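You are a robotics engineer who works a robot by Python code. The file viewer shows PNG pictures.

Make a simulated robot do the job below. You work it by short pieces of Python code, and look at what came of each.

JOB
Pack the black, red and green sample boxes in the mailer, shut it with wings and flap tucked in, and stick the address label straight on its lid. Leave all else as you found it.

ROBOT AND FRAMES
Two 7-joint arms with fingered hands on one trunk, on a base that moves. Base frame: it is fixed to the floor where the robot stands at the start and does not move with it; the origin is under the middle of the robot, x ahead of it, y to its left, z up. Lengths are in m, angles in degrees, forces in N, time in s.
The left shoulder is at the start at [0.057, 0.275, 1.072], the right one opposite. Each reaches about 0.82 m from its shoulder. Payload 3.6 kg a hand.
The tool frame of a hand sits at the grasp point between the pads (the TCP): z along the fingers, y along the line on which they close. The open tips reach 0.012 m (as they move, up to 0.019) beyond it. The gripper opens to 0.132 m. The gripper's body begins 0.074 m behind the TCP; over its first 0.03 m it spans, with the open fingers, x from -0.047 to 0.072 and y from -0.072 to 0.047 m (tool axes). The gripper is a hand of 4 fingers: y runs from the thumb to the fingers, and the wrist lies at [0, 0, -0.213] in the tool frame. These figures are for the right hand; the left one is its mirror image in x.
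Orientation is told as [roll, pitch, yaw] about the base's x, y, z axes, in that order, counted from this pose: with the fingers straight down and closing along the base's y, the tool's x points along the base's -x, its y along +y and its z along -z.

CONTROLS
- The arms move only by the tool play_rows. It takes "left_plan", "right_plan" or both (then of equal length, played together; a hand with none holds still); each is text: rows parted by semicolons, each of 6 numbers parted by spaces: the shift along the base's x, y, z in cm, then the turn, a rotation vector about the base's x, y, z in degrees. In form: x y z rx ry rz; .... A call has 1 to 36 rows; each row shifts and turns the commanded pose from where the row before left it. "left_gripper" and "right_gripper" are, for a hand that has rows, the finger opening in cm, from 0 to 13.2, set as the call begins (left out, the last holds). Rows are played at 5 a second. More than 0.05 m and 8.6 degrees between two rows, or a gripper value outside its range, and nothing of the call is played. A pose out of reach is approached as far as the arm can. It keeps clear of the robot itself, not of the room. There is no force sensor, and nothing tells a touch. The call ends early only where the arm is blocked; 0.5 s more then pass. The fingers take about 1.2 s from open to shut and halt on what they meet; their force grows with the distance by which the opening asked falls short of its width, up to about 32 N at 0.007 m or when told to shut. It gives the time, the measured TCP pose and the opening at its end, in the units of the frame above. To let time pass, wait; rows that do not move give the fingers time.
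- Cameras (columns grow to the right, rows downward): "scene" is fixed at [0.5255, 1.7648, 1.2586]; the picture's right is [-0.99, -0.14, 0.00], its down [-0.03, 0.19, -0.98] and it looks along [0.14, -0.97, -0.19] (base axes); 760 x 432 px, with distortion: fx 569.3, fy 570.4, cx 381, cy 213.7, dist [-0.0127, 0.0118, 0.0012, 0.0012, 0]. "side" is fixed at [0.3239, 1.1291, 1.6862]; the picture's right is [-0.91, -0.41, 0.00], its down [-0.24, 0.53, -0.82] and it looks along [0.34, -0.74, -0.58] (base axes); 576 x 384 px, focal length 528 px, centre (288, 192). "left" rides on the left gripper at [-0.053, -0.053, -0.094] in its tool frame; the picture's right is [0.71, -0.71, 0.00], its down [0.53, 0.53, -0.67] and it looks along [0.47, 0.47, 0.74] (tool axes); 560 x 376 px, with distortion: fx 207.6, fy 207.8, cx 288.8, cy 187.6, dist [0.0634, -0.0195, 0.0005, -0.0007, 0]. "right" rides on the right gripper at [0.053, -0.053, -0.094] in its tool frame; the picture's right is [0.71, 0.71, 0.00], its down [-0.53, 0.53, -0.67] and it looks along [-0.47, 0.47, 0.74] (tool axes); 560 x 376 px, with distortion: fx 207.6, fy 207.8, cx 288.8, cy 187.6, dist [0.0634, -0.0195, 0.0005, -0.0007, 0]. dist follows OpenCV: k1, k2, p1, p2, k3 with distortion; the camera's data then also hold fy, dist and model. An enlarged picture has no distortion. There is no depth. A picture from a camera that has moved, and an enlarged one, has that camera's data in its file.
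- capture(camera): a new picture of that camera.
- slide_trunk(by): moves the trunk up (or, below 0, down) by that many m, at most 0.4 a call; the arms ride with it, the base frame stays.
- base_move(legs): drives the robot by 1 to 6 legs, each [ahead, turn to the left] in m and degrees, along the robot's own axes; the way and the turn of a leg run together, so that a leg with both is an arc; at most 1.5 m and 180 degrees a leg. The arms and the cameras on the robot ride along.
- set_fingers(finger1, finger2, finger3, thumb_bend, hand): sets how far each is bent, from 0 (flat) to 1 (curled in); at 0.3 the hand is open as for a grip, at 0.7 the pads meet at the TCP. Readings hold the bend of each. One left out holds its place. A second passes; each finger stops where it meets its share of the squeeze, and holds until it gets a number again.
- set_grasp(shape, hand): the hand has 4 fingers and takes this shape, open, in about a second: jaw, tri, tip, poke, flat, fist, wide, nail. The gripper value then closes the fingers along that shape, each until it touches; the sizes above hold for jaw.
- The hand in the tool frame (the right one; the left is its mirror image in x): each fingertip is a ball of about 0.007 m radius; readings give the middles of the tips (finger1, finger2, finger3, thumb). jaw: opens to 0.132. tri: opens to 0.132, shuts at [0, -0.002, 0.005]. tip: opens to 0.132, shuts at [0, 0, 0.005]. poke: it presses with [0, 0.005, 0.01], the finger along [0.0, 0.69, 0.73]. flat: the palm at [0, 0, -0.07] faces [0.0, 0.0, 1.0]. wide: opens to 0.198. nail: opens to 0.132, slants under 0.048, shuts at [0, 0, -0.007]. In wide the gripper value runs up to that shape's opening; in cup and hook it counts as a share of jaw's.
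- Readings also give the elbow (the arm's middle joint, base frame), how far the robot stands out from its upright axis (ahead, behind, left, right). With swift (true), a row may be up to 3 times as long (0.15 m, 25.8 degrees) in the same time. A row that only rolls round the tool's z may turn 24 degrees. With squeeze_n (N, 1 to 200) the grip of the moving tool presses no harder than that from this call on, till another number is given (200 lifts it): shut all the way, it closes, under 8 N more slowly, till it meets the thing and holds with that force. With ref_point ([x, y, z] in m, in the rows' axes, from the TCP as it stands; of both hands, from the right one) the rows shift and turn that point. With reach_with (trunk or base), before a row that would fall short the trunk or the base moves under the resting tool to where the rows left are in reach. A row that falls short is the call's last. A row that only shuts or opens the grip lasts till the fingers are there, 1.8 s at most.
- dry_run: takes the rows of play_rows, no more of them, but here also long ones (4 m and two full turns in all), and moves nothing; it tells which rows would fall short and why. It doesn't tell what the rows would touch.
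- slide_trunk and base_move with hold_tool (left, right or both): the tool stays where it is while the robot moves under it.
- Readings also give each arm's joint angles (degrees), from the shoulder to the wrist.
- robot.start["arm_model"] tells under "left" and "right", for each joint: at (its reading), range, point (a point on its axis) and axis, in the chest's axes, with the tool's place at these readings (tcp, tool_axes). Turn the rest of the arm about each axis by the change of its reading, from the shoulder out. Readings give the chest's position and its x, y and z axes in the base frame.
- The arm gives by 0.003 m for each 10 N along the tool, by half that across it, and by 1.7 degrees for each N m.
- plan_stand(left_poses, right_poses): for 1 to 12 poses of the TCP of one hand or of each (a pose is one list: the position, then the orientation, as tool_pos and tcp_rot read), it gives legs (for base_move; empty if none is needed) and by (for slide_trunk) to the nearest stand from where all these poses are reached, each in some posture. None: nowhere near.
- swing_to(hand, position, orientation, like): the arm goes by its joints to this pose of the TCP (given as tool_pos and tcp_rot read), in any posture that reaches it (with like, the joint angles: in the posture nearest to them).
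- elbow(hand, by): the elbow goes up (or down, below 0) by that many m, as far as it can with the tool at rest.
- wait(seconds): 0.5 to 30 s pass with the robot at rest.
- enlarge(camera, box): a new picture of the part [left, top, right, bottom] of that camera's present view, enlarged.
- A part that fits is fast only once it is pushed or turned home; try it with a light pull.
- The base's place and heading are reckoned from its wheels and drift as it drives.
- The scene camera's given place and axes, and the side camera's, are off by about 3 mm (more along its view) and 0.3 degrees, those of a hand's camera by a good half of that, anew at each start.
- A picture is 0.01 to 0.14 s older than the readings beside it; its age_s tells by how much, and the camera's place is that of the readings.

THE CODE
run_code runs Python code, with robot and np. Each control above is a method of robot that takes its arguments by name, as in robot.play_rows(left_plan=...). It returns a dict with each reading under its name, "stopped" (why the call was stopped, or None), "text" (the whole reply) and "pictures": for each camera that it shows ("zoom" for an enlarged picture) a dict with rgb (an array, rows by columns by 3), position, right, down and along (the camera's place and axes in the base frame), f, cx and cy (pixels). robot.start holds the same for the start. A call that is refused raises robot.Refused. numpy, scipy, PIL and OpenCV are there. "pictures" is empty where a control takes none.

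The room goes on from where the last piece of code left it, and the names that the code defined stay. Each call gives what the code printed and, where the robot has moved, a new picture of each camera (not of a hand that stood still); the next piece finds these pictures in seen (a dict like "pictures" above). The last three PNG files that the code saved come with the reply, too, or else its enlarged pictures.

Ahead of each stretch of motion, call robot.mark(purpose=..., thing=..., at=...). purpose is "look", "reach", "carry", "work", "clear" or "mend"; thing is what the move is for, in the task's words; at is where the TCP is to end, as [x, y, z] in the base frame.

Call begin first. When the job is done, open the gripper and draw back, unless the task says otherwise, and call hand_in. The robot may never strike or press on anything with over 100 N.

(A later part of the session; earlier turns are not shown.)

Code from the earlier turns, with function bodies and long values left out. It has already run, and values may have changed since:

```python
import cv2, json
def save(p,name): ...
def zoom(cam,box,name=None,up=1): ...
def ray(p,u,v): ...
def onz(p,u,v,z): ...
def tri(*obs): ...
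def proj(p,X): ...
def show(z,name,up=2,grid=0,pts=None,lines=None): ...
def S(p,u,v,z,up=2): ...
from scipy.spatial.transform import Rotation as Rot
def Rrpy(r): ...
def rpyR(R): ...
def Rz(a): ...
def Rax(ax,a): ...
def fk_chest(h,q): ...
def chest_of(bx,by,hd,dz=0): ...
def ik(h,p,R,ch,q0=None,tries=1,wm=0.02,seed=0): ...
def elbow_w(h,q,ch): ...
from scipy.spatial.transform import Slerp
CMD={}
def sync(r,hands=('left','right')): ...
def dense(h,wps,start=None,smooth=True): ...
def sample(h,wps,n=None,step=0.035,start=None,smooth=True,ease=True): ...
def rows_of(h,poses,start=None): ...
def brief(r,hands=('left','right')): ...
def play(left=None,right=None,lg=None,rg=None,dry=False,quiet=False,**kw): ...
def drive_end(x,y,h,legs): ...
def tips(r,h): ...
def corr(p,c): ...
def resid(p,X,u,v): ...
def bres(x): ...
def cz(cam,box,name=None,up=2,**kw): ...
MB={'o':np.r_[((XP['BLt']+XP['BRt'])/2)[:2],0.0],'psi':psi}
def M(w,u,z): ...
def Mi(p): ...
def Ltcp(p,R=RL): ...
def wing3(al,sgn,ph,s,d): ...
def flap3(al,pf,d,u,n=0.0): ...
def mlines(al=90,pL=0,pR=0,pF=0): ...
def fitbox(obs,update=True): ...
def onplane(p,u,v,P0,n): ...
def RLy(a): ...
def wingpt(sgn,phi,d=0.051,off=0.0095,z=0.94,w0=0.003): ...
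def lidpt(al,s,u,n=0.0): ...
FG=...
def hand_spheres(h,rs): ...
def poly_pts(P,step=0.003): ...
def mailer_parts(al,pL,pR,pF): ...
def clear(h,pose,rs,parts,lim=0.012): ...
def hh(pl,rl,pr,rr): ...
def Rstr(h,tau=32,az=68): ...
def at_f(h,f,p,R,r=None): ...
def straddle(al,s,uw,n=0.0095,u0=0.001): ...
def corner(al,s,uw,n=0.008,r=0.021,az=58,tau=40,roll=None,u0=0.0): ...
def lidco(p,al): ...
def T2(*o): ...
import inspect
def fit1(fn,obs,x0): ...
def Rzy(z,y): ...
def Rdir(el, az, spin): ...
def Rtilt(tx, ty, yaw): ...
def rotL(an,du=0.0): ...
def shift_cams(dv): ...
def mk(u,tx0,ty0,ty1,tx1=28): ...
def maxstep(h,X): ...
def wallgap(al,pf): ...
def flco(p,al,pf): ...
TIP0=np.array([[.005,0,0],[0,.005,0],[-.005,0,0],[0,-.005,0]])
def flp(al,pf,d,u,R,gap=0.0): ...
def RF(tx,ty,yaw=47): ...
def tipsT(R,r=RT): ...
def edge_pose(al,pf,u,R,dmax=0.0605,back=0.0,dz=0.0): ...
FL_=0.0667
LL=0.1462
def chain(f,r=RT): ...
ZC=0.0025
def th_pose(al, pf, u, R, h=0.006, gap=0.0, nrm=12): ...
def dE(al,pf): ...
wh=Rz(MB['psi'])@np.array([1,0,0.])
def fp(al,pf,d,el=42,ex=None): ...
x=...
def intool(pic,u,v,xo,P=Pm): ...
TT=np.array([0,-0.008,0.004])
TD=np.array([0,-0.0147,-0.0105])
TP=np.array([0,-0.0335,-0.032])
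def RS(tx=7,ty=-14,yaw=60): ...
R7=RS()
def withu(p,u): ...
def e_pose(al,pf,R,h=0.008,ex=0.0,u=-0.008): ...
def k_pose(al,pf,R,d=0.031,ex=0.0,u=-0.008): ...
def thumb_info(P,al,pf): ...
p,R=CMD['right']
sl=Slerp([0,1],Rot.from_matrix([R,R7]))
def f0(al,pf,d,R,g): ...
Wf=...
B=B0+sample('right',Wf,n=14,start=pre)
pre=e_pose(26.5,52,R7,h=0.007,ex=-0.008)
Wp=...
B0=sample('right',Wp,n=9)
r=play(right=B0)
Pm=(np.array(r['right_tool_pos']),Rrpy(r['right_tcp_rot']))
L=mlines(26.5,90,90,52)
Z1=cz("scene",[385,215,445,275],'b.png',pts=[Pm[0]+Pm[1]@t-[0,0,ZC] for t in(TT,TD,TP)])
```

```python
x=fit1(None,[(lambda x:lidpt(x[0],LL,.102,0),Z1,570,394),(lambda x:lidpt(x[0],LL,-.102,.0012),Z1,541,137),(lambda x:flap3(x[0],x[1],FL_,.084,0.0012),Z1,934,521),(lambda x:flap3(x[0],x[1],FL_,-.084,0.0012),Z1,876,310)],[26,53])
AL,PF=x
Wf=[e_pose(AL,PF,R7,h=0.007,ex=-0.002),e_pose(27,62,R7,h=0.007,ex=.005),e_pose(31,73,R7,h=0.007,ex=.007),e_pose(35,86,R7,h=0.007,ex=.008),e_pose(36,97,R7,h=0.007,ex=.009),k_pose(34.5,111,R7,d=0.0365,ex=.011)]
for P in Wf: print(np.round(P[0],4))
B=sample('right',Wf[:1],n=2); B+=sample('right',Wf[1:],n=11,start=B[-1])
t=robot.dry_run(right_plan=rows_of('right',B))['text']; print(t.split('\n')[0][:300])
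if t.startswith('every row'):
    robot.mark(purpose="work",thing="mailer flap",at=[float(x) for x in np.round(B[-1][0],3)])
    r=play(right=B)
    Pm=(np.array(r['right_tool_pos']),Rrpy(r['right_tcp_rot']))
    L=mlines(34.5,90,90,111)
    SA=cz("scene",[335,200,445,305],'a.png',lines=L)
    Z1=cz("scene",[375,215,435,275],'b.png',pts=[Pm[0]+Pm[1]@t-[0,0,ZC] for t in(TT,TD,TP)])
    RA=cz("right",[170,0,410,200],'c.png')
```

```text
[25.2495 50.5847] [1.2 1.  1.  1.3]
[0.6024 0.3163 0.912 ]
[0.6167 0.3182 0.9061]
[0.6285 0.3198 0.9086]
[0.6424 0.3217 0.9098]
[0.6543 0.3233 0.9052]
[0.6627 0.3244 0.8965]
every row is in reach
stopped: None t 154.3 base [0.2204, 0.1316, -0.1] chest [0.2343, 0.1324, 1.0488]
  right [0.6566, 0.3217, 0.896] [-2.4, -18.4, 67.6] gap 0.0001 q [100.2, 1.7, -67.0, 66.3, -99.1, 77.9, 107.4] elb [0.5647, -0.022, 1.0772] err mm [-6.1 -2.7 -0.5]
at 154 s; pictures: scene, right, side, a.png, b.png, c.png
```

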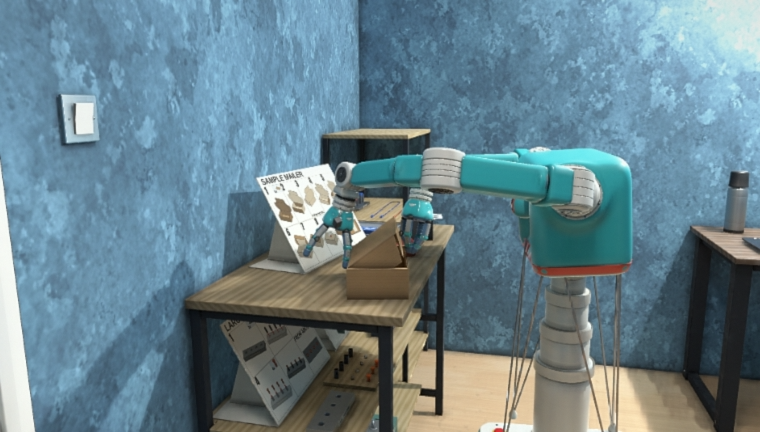

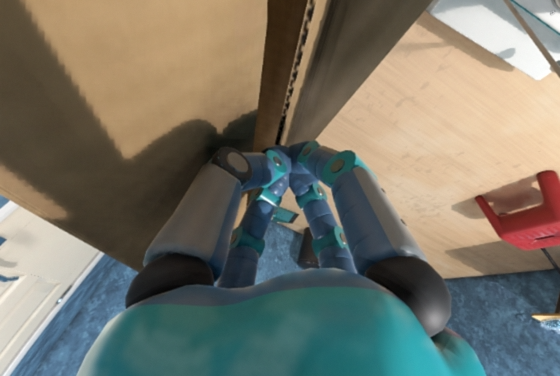

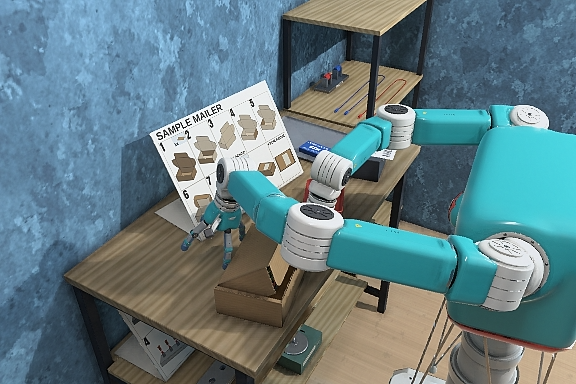

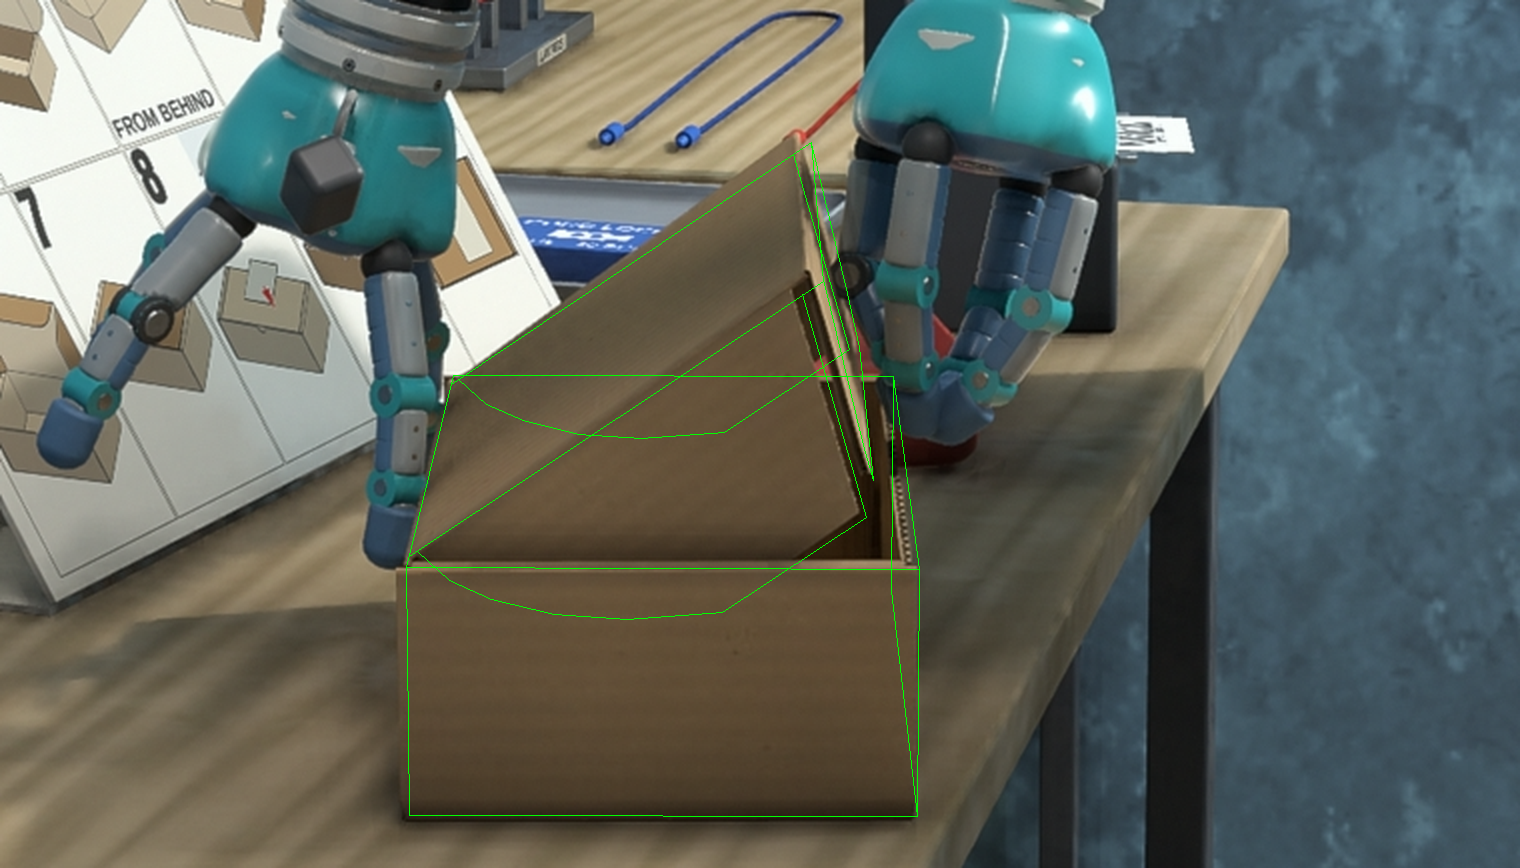

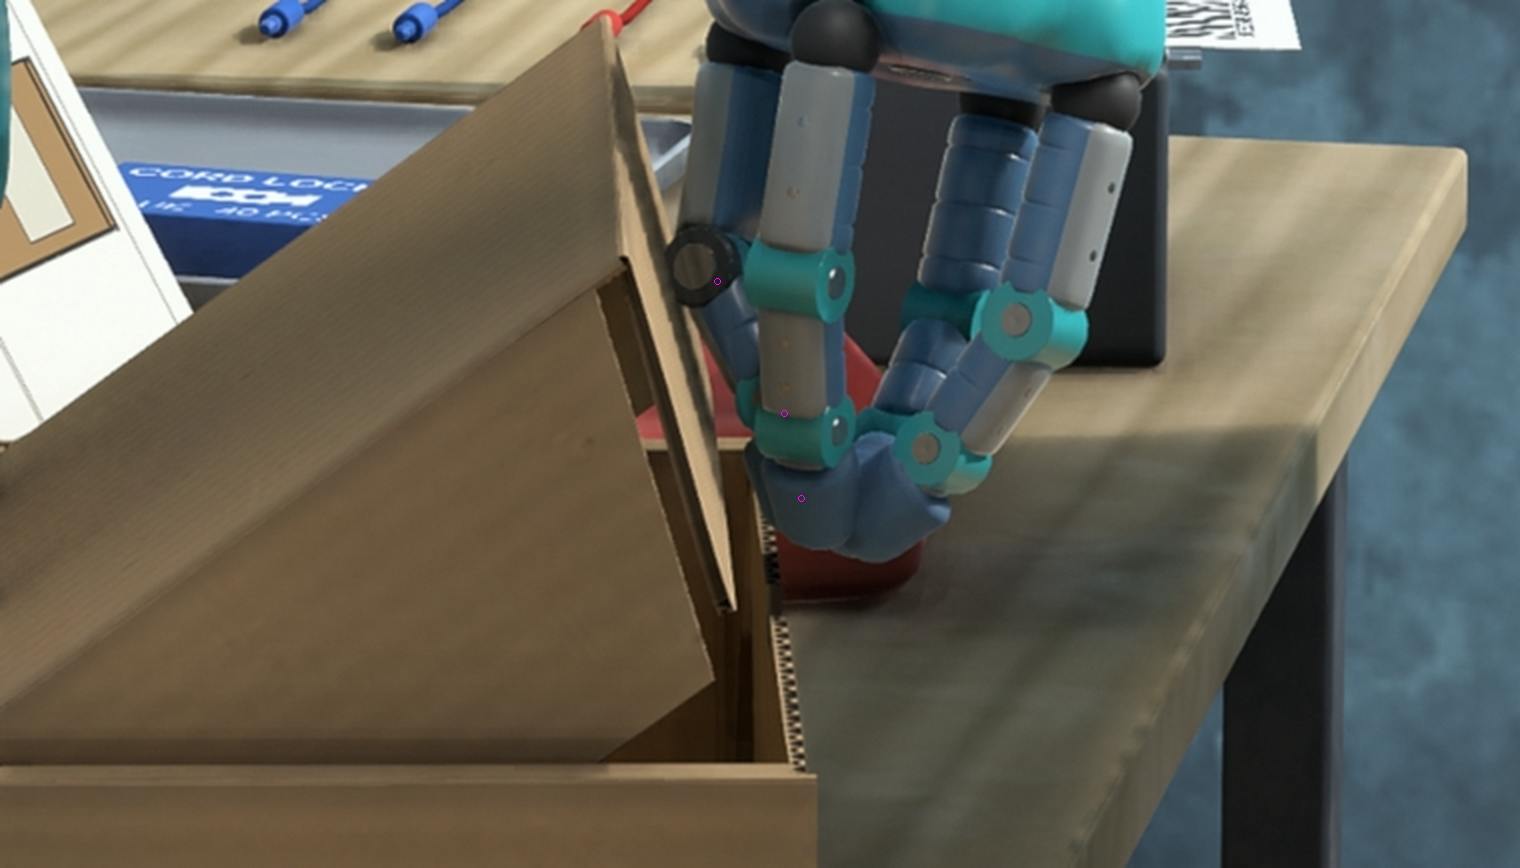

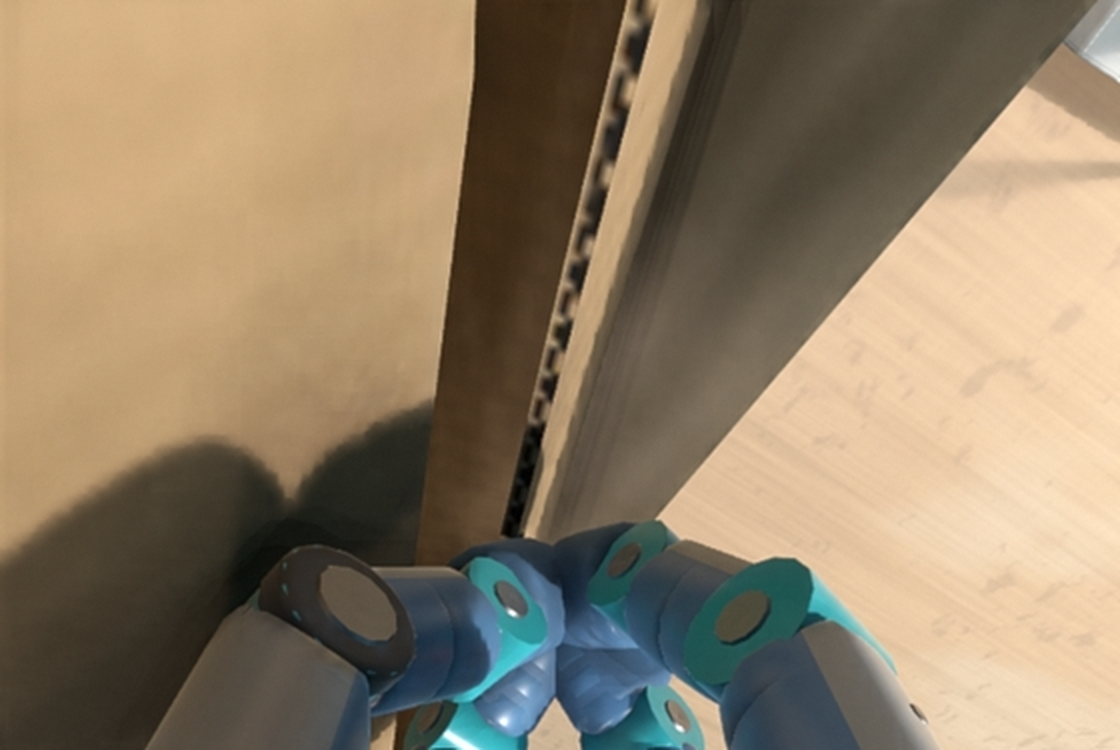

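```python
fitbox([('FLt',SA,919,569),('FLb',SA,916,817),('BLt',SA,397,569),('BLb',SA,404,817),('BRt',SA,444,377)])
x=fit1(None,[(lambda x:lidpt(x[0],LL,.102,0),Z1,623,262),(lambda x:lidpt(x[0],LL,-.102,.0012),Z1,606,20),(lambda x:flap3(x[0],x[1],FL_,.084,0.0012),Z1,735,600)],[35,110])
AL,PF=x; pip=Pm[0]+Pm[1]@TP-[0,0,ZC]; d=flco(pip,AL,PF); print(d, Mi(flap3(AL,PF,FL_,0,0.0012)))
p,R=CMD['right']; K0=flap3(AL,PF,d[0],0,0.0082)
seq=[(31,111),(27,110),(21.3,106.5)]
W=[(p+flap3(al,pf,d[0],0,0.0082)-K0,R) for al,pf in seq]
for (al,pf),P in zip(seq,W):
    dp=P[0]-p; print(al,pf,np.round(P[0],4),[np.round(Mi(Pm[0]+dp+Pm[1]@t-[0,0,ZC])[[0,2]],4).tolist() for t in(TP,TD,TT)],np.round(Mi(flap3(al,pf,FL_,0,0.0012)),4))
B=sample('right',W,n=6)
t=robot.dry_run(right_plan=rows_of('right',B))['text']; print(t.split('\n')[0][:300])
if t.startswith('every row'):
    robot.mark(purpose="work",thing="mailer flap",at=[float(x) for x in np.round(B[-1][0],3)])
    r=play(right=B)
    Pm=(np.array(r['right_tool_pos']),Rrpy(r['right_tcp_rot']))
    L=mlines(21.3,90,90,106.5)
    SA=cz("scene",[335,200,445,305],'a.png',lines=L)
    Z1=cz("scene",[375,222,435,282],'b.png')
    RA=cz("right",[170,0,410,200],'c.png')
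```

```text
pose [0.8128 0.3535 7.9184] res [0.9 0.3 0.7 0.3 1.2]
[ 35.9025 111.2722] [2.1 1.  0.6]
[ 0.039  -0.0353  0.0086] [-0.1364 -0.      0.8965]
31 111 [0.6588 0.3239 0.8847] [[-0.1406, 0.9134], [-0.1525, 0.8923], [-0.1554, 0.8783]] [-0.1381  0.      0.8848]
27 110 [0.6558 0.3234 0.8751] [[-0.1436, 0.9038], [-0.1555, 0.8826], [-0.1584, 0.8686]] [-0.1396  0.      0.8753]
21.3 106.5 [0.6514 0.3228 0.8614] [[-0.1481, 0.89], [-0.16, 0.8689], [-0.1629, 0.8549]] [-0.143  -0.      0.8617]
every row is in reach
stopped: None t 156.0 base [0.2204, 0.1316, -0.1] chest [0.2345, 0.1324, 1.0488]
  right [0.6457, 0.3213, 0.8601] [-2.3, -18.5, 67.6] gap 0.0001 q [96.8, 1.5, -70.1, 69.6, -101.8, 75.1, 110.4] elb [0.5647, -0.0271, 1.0563] err mm [-5.7 -1.5 -1.3]
at 156 s; pictures: scene, right, side, a.png, b.png, c.png
```

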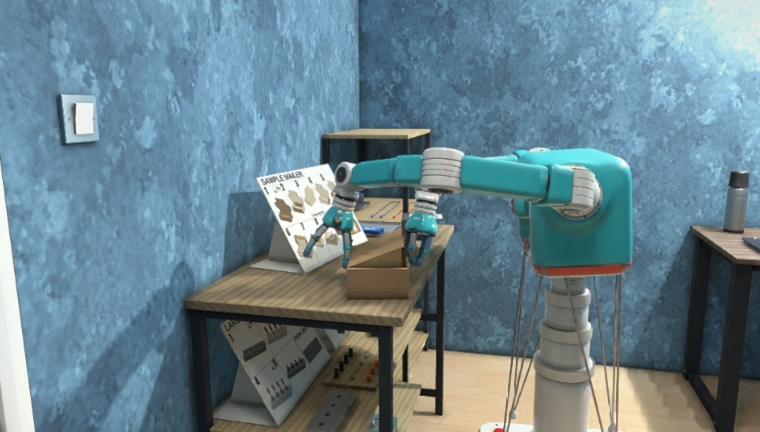

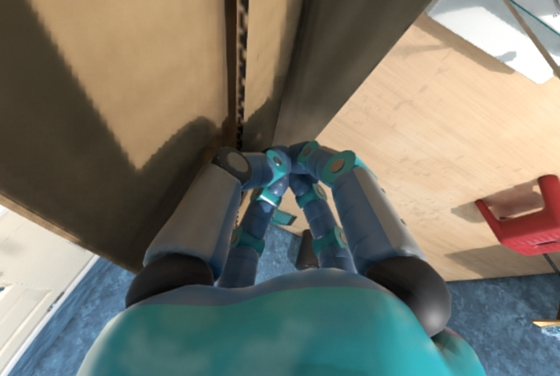

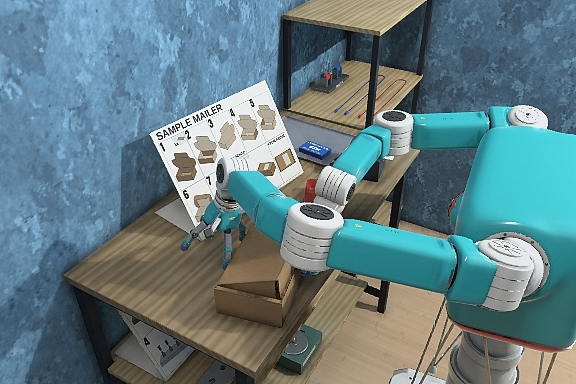

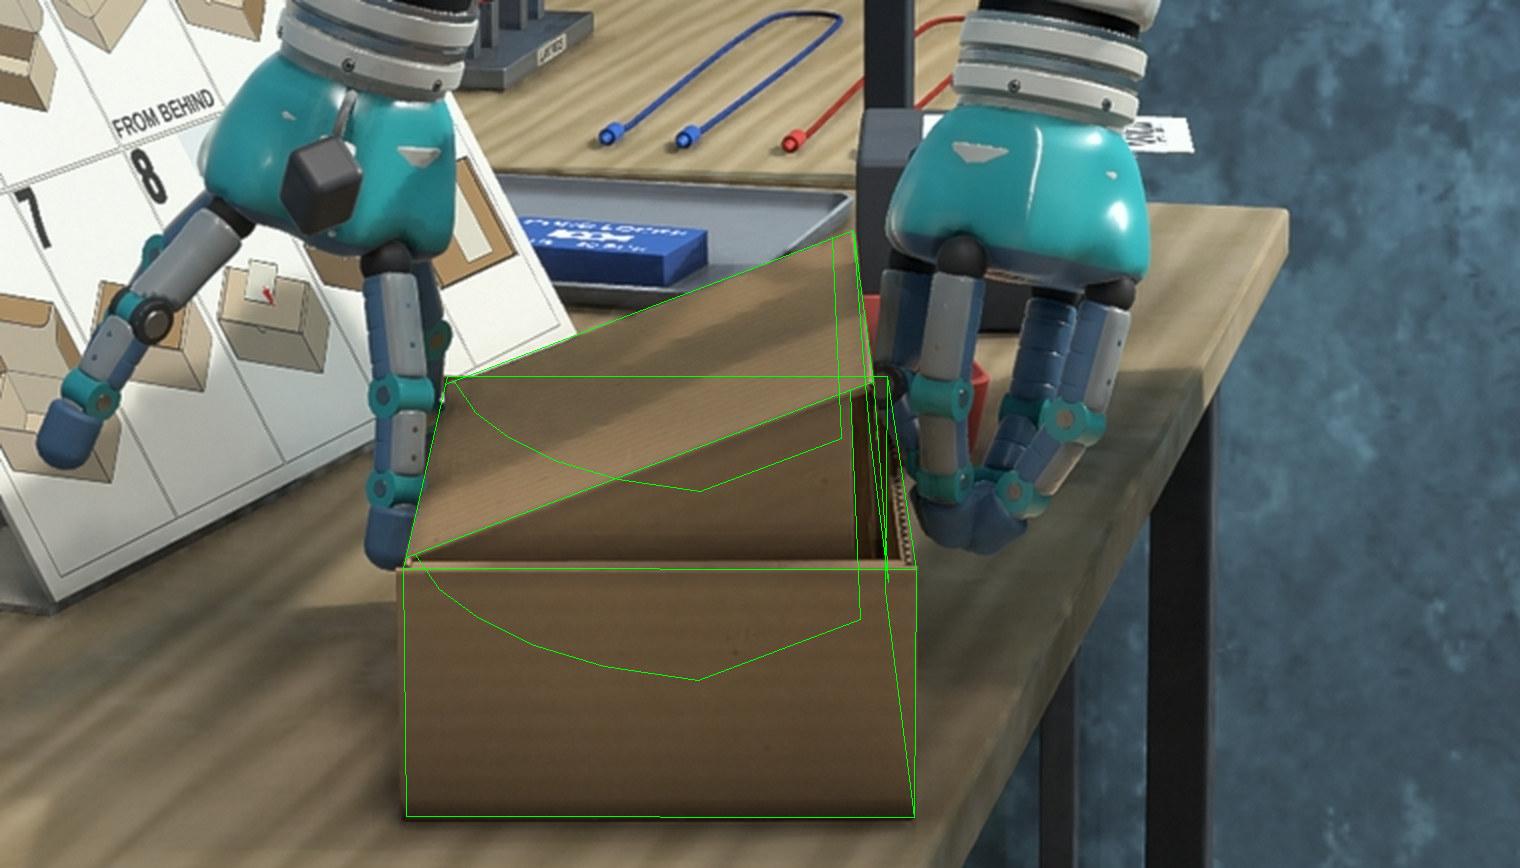

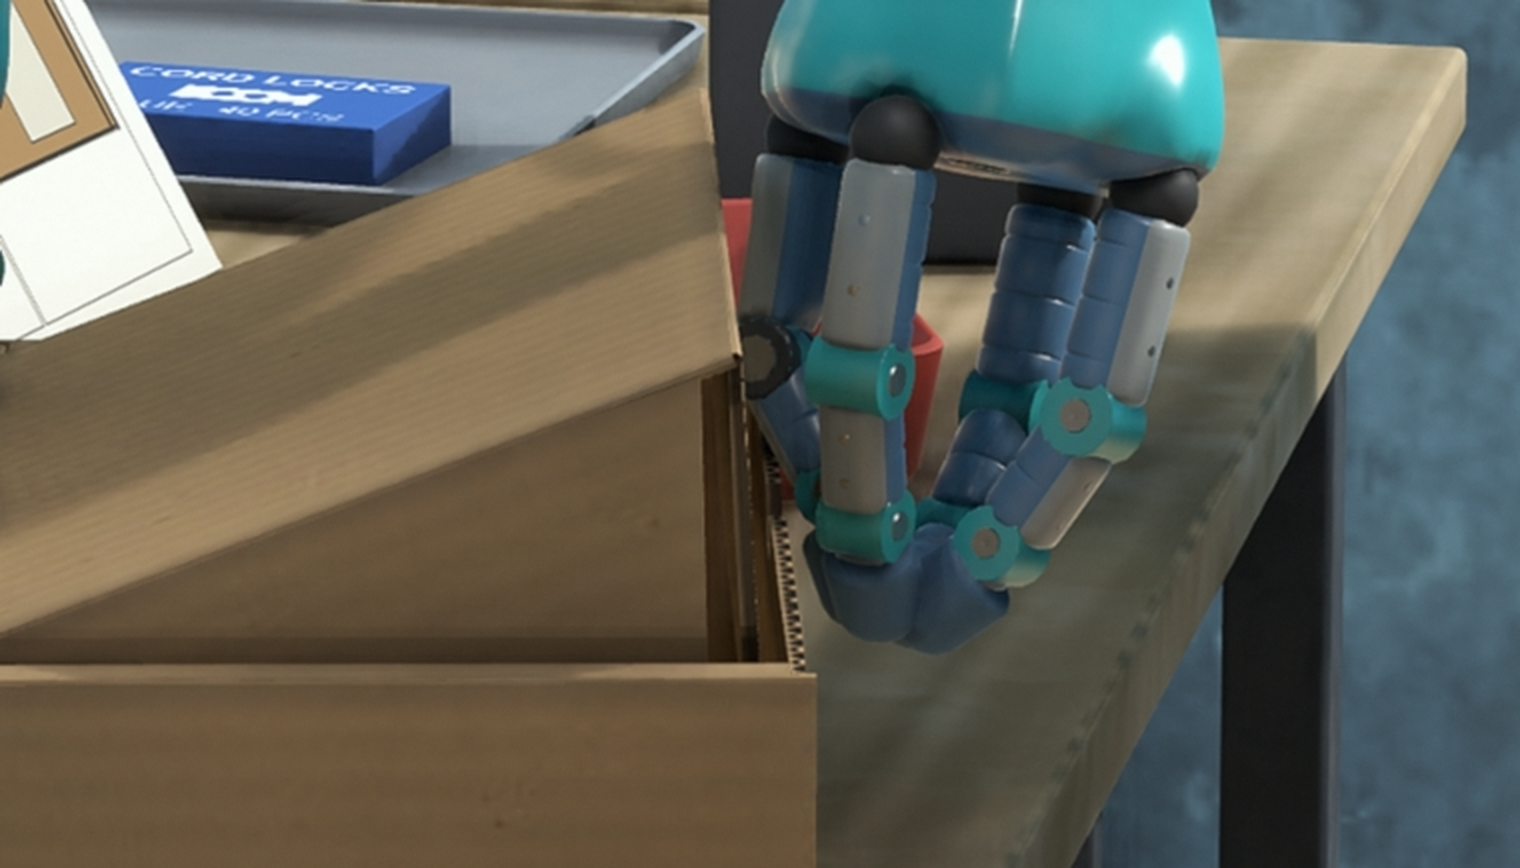

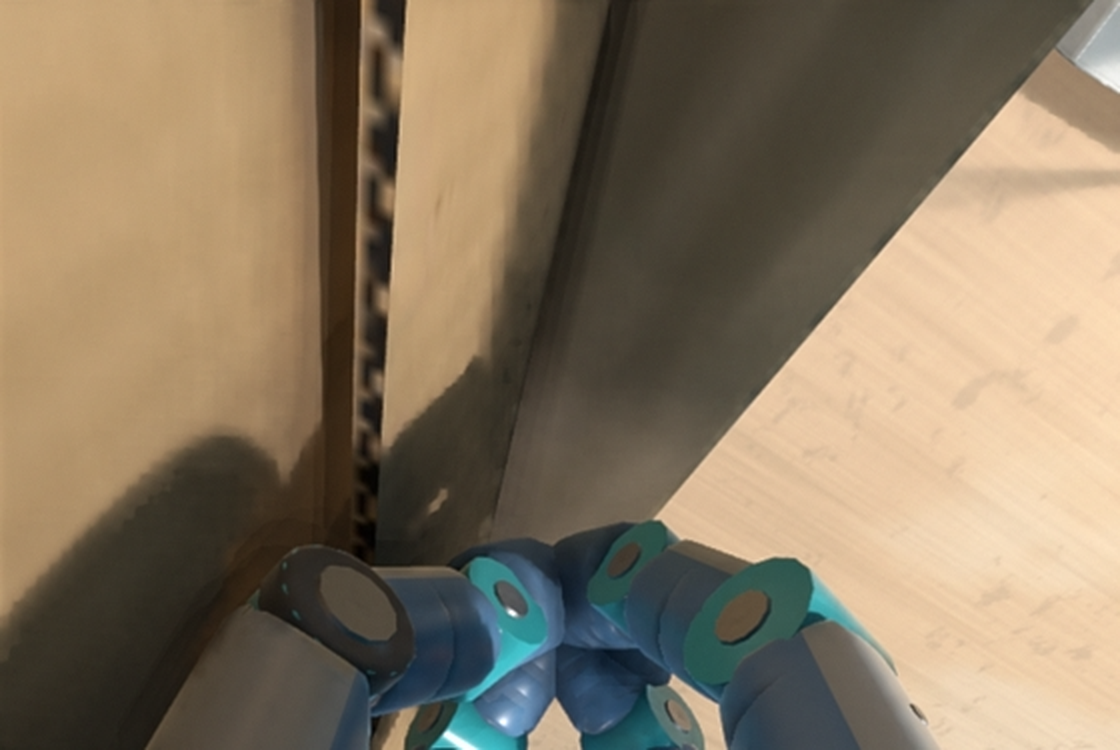

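```python
p,R=CMD['right']; R8=RS(20,-20,55); sl=Slerp([0,1],Rot.from_matrix([R,R8]))
def lp(al,s,R,gap=0.0,u=-0.01):
    q=lidpt(al,s,u,0.0012); n=lidpt(al,s,u,1.0012)-q; h=((TIP0@R.T)@(-n)).max()+0.0083+gap
    return (q+n*h-R@np.array([0,0,0.0055])+[0,0,ZC],R)
B=[(p-0.008*wh,R),(p-0.017*wh+[0,0,0.002],R)]
B+=sample('right',[(p-0.022*wh+[0,0,0.05],sl(0.4).as_matrix()),(M(-0.165,-0.01,0.955),sl(0.8).as_matrix()),lp(21,0.128,R8,0.016),lp(21,0.128,R8,0)],n=8,start=B[-1])
for b in B: print(np.round(b[0],4),clear('right',(b[0]-[0.004,0,ZC],b[1]),0.005,mailer_parts(21,90,90,104),0.008))
B+=sample('right',[lp(10,0.128,R8),lp(0,0.128,R8,-0.001)],n=6,start=B[-1])
t=robot.dry_run(right_plan=rows_of('right',B))['text']; print(t.split('\n')[0][:300],maxstep('right',B))
if t.startswith('every row'):
    robot.mark(purpose="work",thing="mailer lid",at=[float(x) for x in np.round(B[-1][0],3)])
    r=play(right=B)
    L=mlines(0,90,90,90)
    SA=cz("scene",[335,220,435,305],'a.png')
    Z1=cz("scene",[393,250,423,280],'b.png')
    Z2=cz("side",[205,265,315,335],'c.png')
```

```text
[0.6435 0.3218 0.8614] {'thlink-lid': 7.4, 'thlink-flap': -2.2, 'thlink-front': -1.2}
[0.6345 0.3206 0.8634] {'thlink-flap': 6.8, 'thlink-front': 7.6}
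[0.6314 0.3202 0.8778] {}
[0.6297 0.3199 0.8975] {}
[0.6308 0.3199 0.9214] {}
[0.6425 0.3204 0.9494] {}
[0.6623 0.3219 0.955 ] {}
[0.693  0.3252 0.9549] {}
[0.7043 0.3265 0.9545] {}
[0.6987 0.3257 0.9399] {'f1link-lid': -0.8, 'f1tip-lid': -1.4, 'f2link-lid': 1.0, 'f2tip-lid': -0.2, 'f3tip-lid': 4.6, 'thlink-lid': 7.0, 'thtip-lid': 3.4, 'f1link-flap': 0.5, 'f1tip-flap': 5.8, 'f2link-flap': 2.4, 'f2tip-flap': 4.8}
every row is in reach (np.float64(0.03094003136287203), np.float64(2.9361568871832926))
stopped: None t 159.5 base [0.2204, 0.1316, -0.1] chest [0.2347, 0.1325, 1.0487]
  right [0.68, 0.3229, 0.8905] [-8.4, -29.6, 64.6] gap 0.0001 q [97.4, 6.2, -70.4, 76.6, -112.2, 69.3, 120.3] elb [0.574, -0.0461, 1.0661] err mm [-5.9 -1.  -2.6]
at 160 s; pictures: scene, right, side, a.png, b.png, c.png
```

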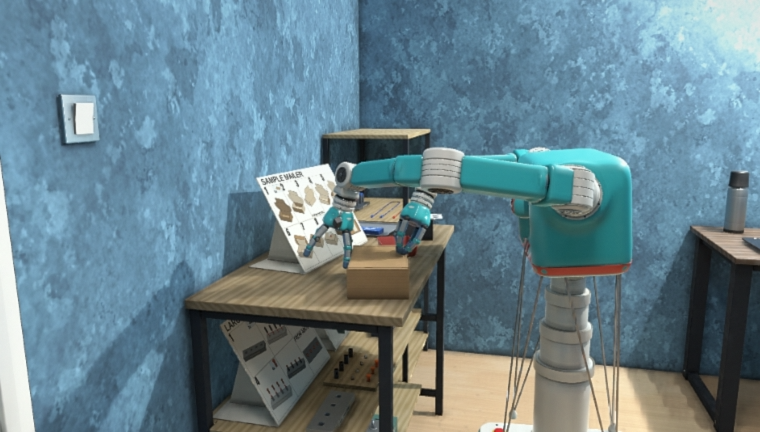

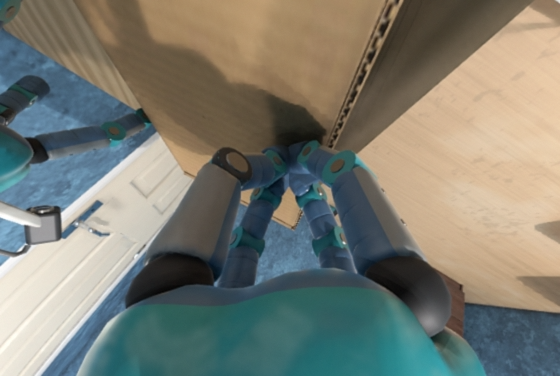

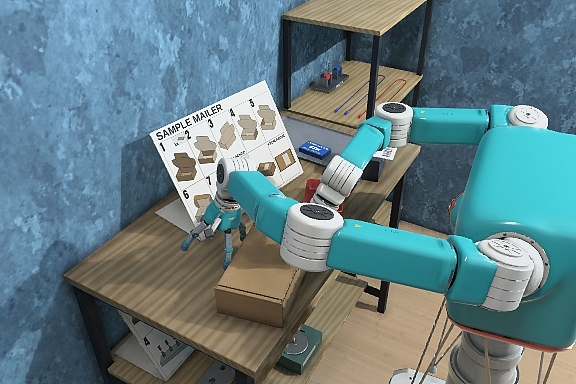

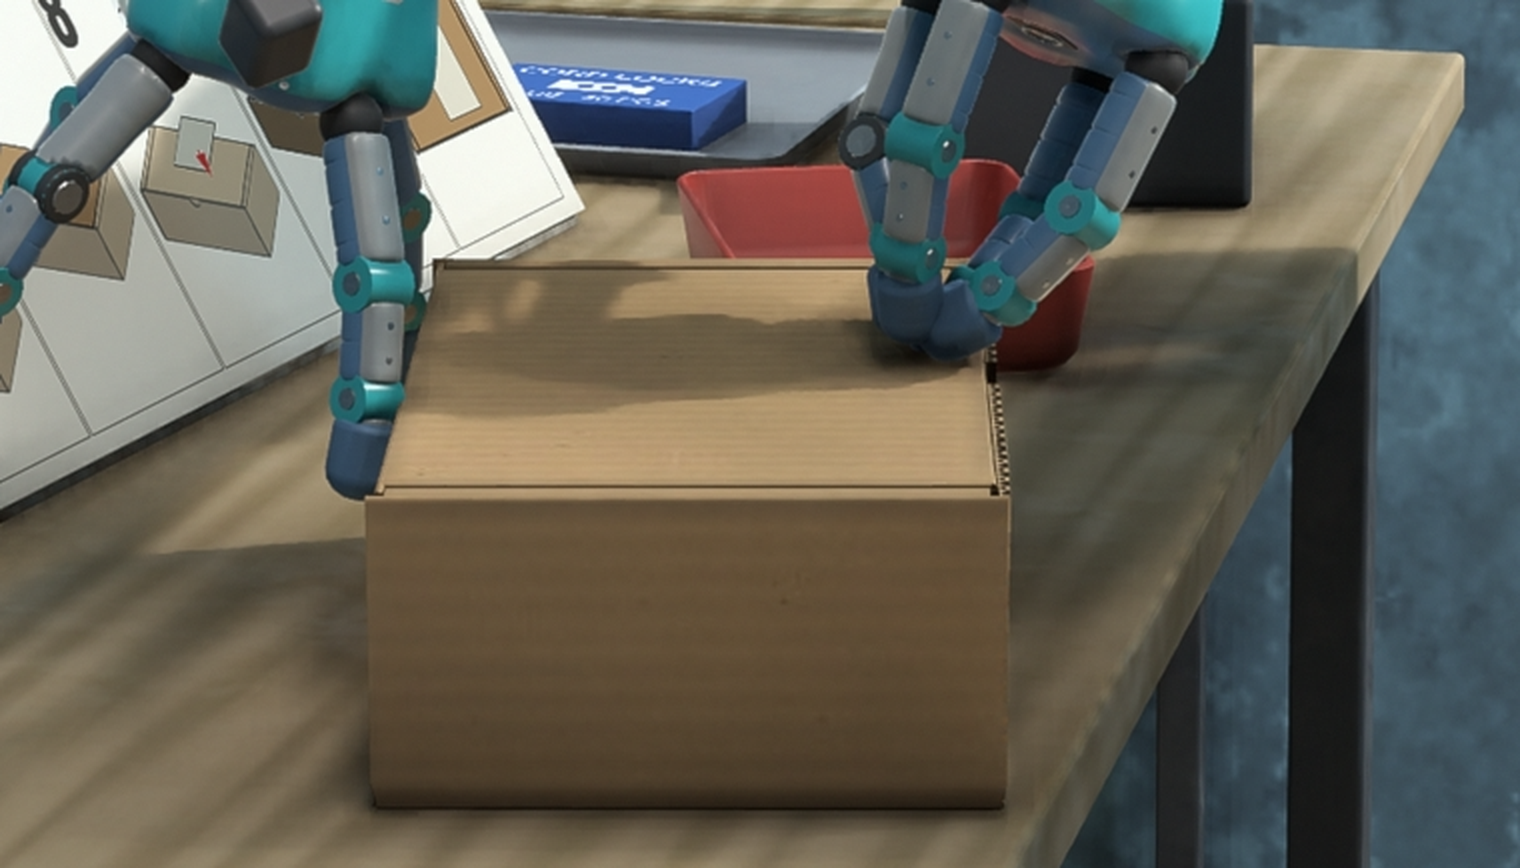

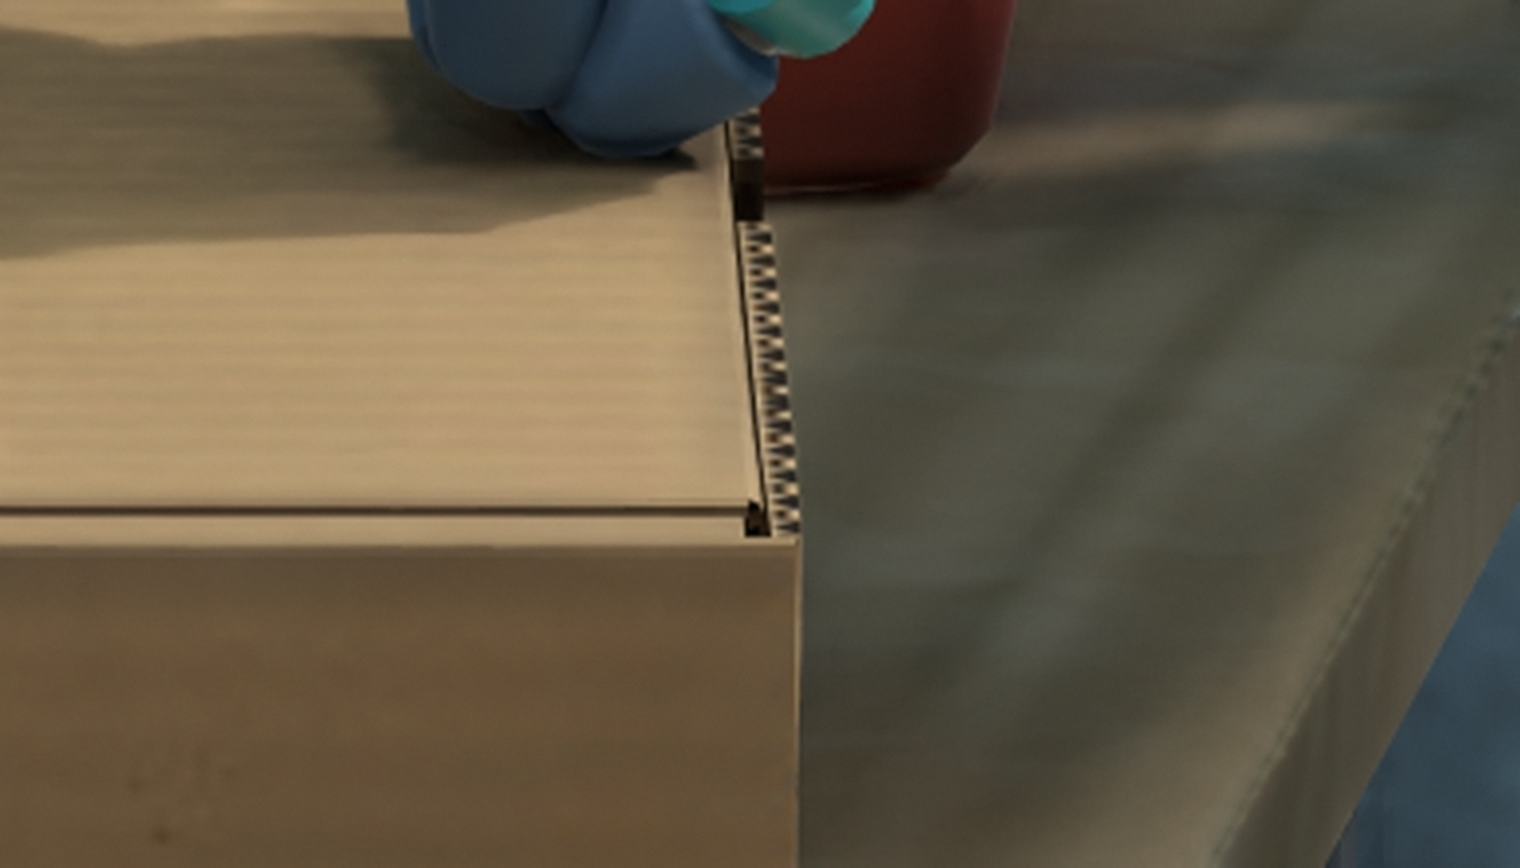

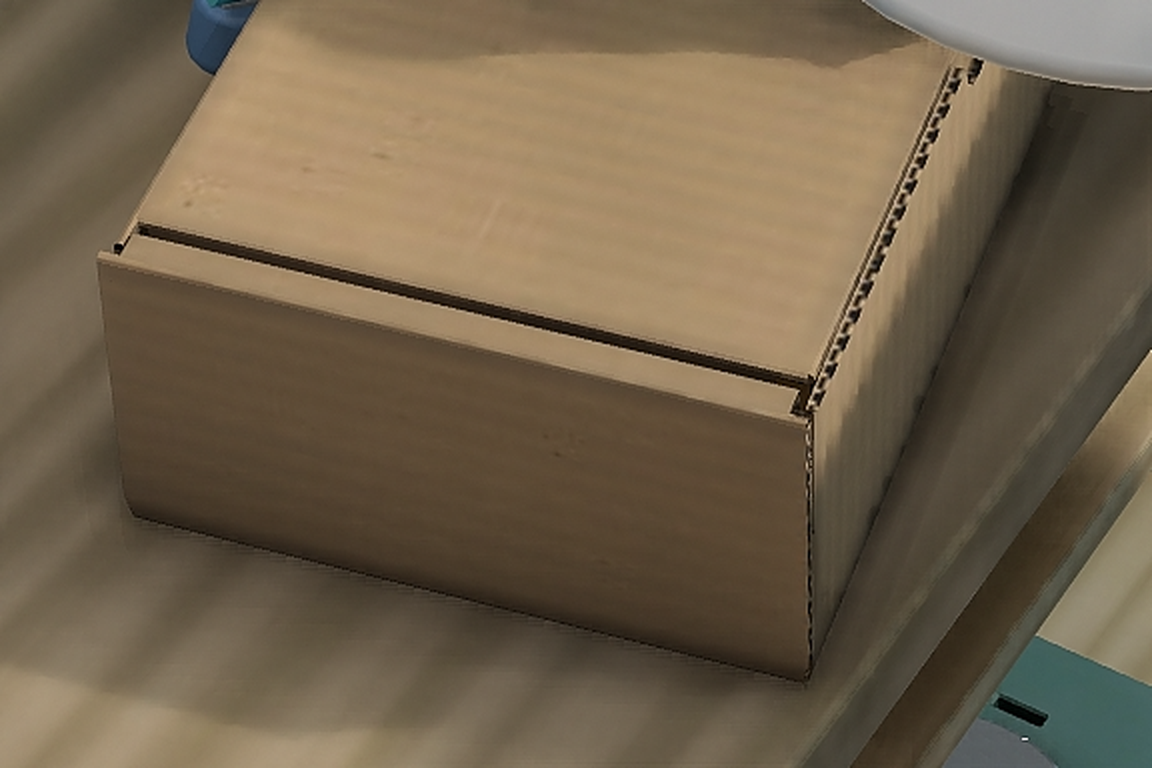

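```python
fitbox([('FLt',SA,1007,497),('FLb',SA,1003,806),('BLt',SA,366,496),('BLb',SA,373,806),('BRt',SA,434,260),('BLt',Z2,98,258),('BLb',Z2,131,514),('FLt',Z2,808,418),('FLb',Z2,806,683)])
D1=cz("side",[335,130,405,185],'a.png')
D2=cz("scene",[398,203,452,245],'b.png')
D3=cz("side",[245,135,305,185],'c.png')
```

```text
pose [0.8108 0.3536 7.2281] res [0.6 0.6 0.8 0.4 1.6 0.6 0.6 1.1 0.7]
at 160 s; pictures: a.png, b.png, c.png
```

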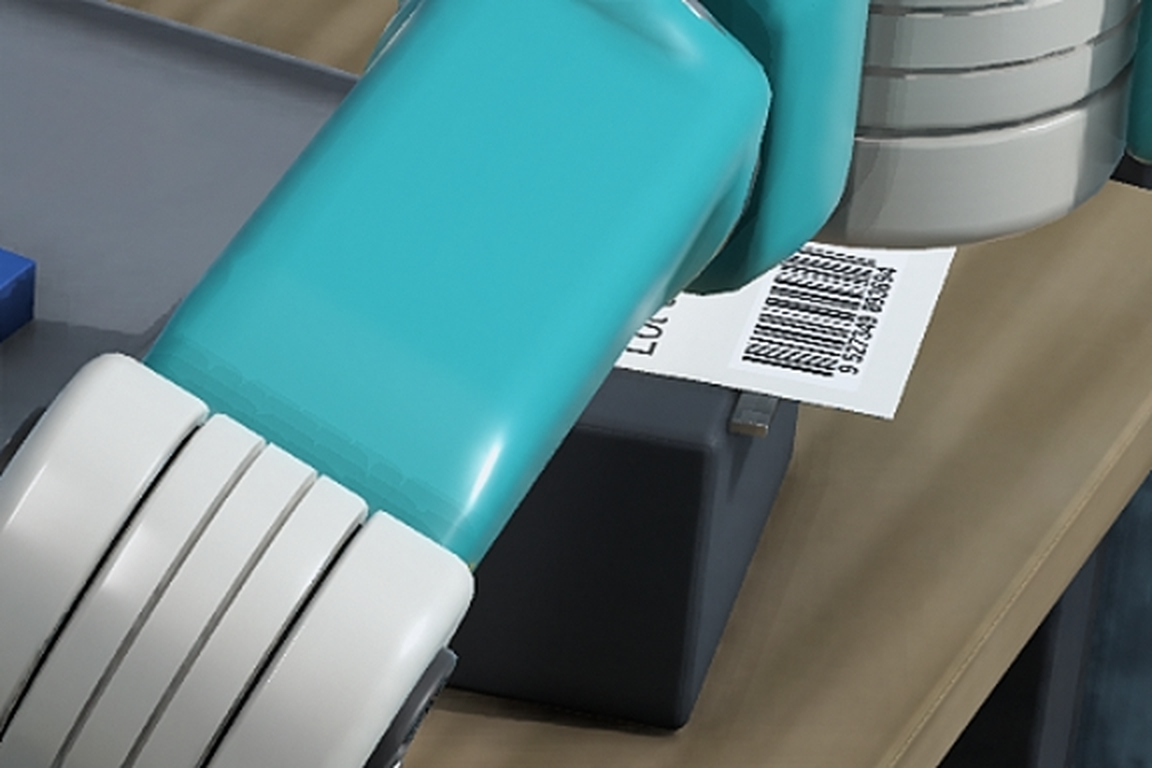

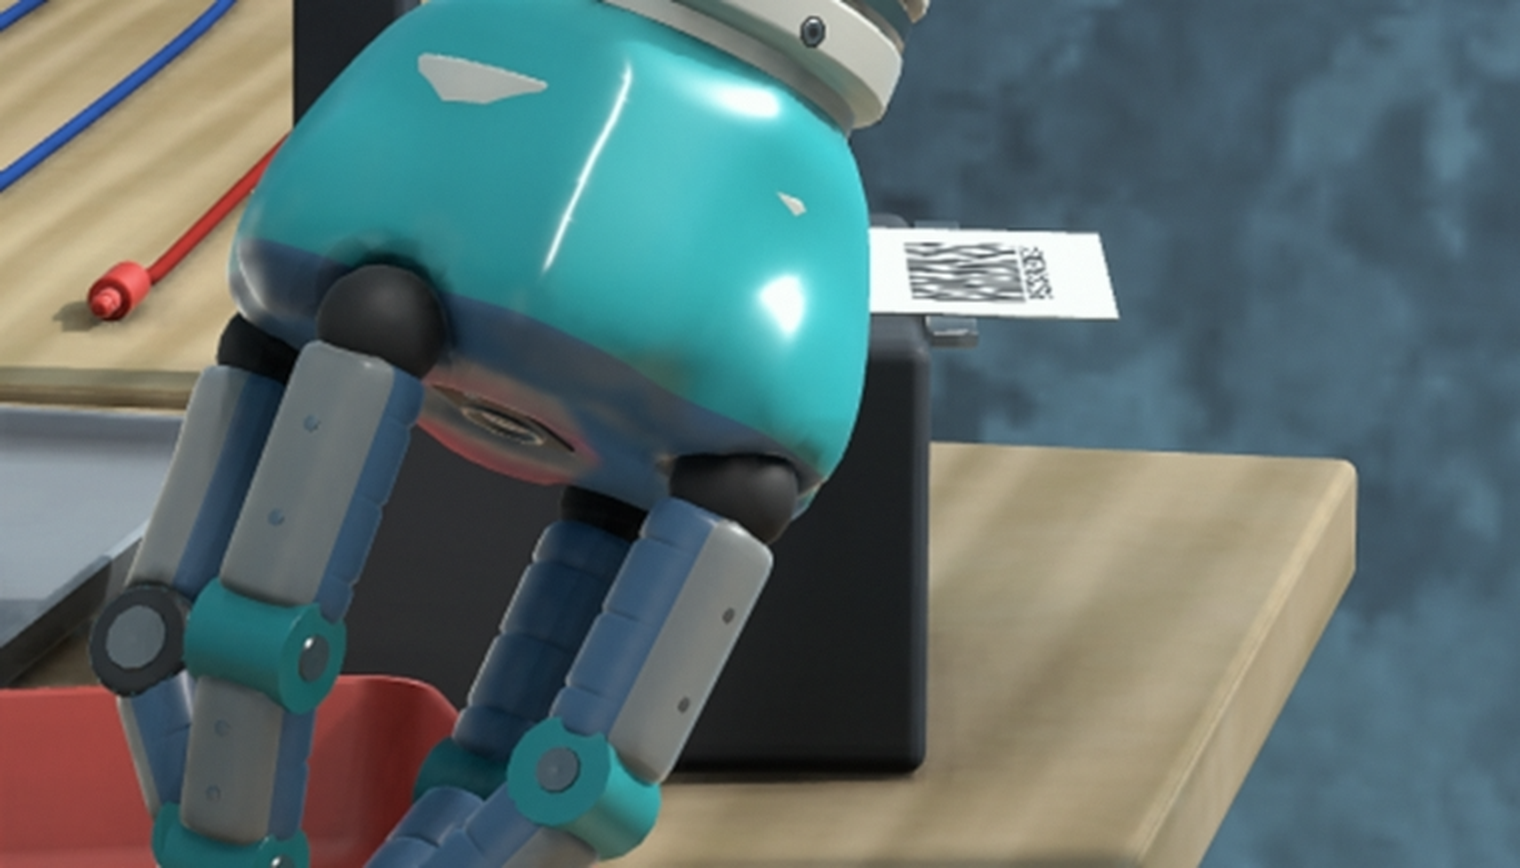

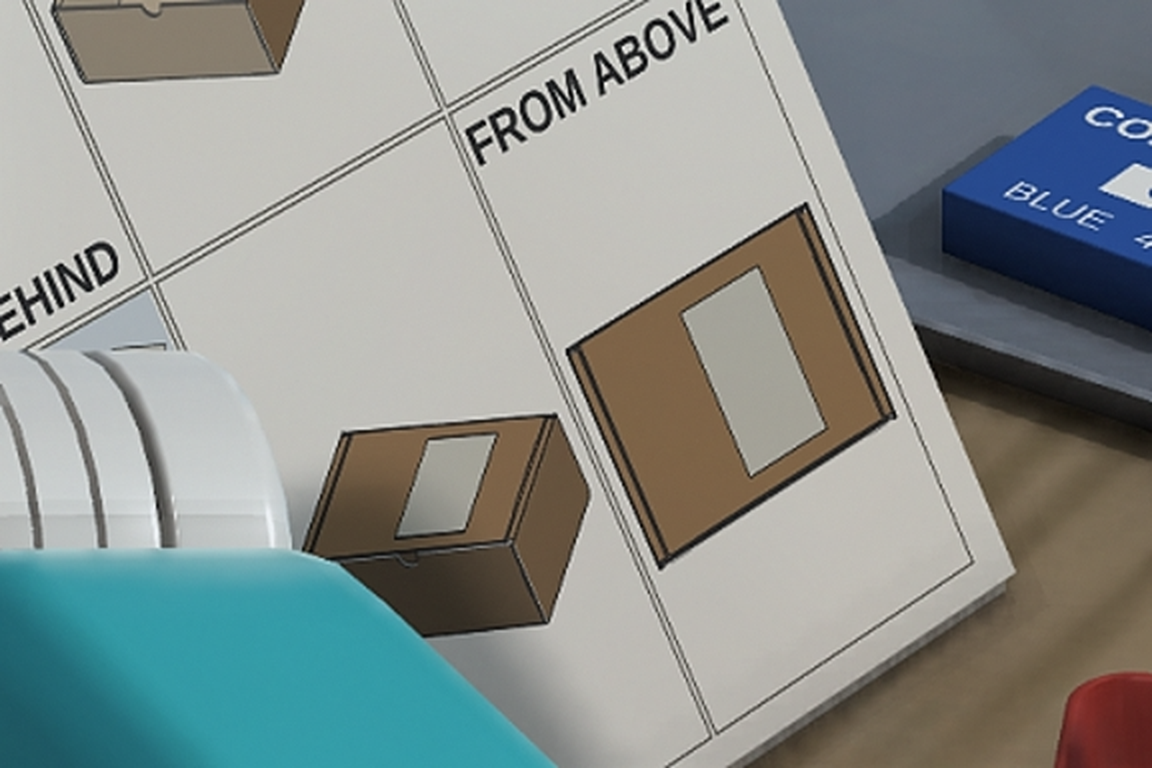

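```python
H=cv2.getPerspectiveTransform(np.float32([(567,351),(806,204),(895,417),(660,568)]),np.float32([(0.001,.1165),(0.001,-.1155),(-.1490,-.1155),(-.1490,.1165)]))
q=cv2.perspectiveTransform(np.float32([[(681,313),(759,266),(827,427),(752,478)]]),H)[0]; print(np.round(q,4),q.mean(0))
def TW(*o): 
    X,e=tri(*[(p,(u+.5)/2-.5,(v+.5)/2-.5) for p,u,v in o]); return np.round(X,4),e
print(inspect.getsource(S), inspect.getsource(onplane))
print('FL',TW((D1,892,417),(D2,1119,318)))
print('plate front-left top',TW((D1,767,426),(D2,977,334)),'bottom',TW((D1,767,435),(D2,977,345)))
print('FR',S(D2,1100,233,0.874),'FL',S(D2,1119,318,0.874),S(D1,892,417,0.874),S(D1,955,248,0.874),S(D1,620,367,0.874))
```

```text
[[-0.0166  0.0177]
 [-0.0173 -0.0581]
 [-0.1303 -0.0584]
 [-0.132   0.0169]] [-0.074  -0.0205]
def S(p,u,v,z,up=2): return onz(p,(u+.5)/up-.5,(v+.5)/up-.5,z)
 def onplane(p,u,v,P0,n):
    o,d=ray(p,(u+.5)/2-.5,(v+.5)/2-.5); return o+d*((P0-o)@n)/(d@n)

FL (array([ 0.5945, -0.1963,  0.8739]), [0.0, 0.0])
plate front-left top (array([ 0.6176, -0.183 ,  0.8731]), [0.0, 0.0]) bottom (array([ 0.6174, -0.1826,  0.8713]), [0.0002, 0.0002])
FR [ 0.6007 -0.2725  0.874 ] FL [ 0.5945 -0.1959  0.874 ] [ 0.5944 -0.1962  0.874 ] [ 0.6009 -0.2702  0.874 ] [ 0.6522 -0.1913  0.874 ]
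at 160 s; pictures: none, as the robot has not moved
```

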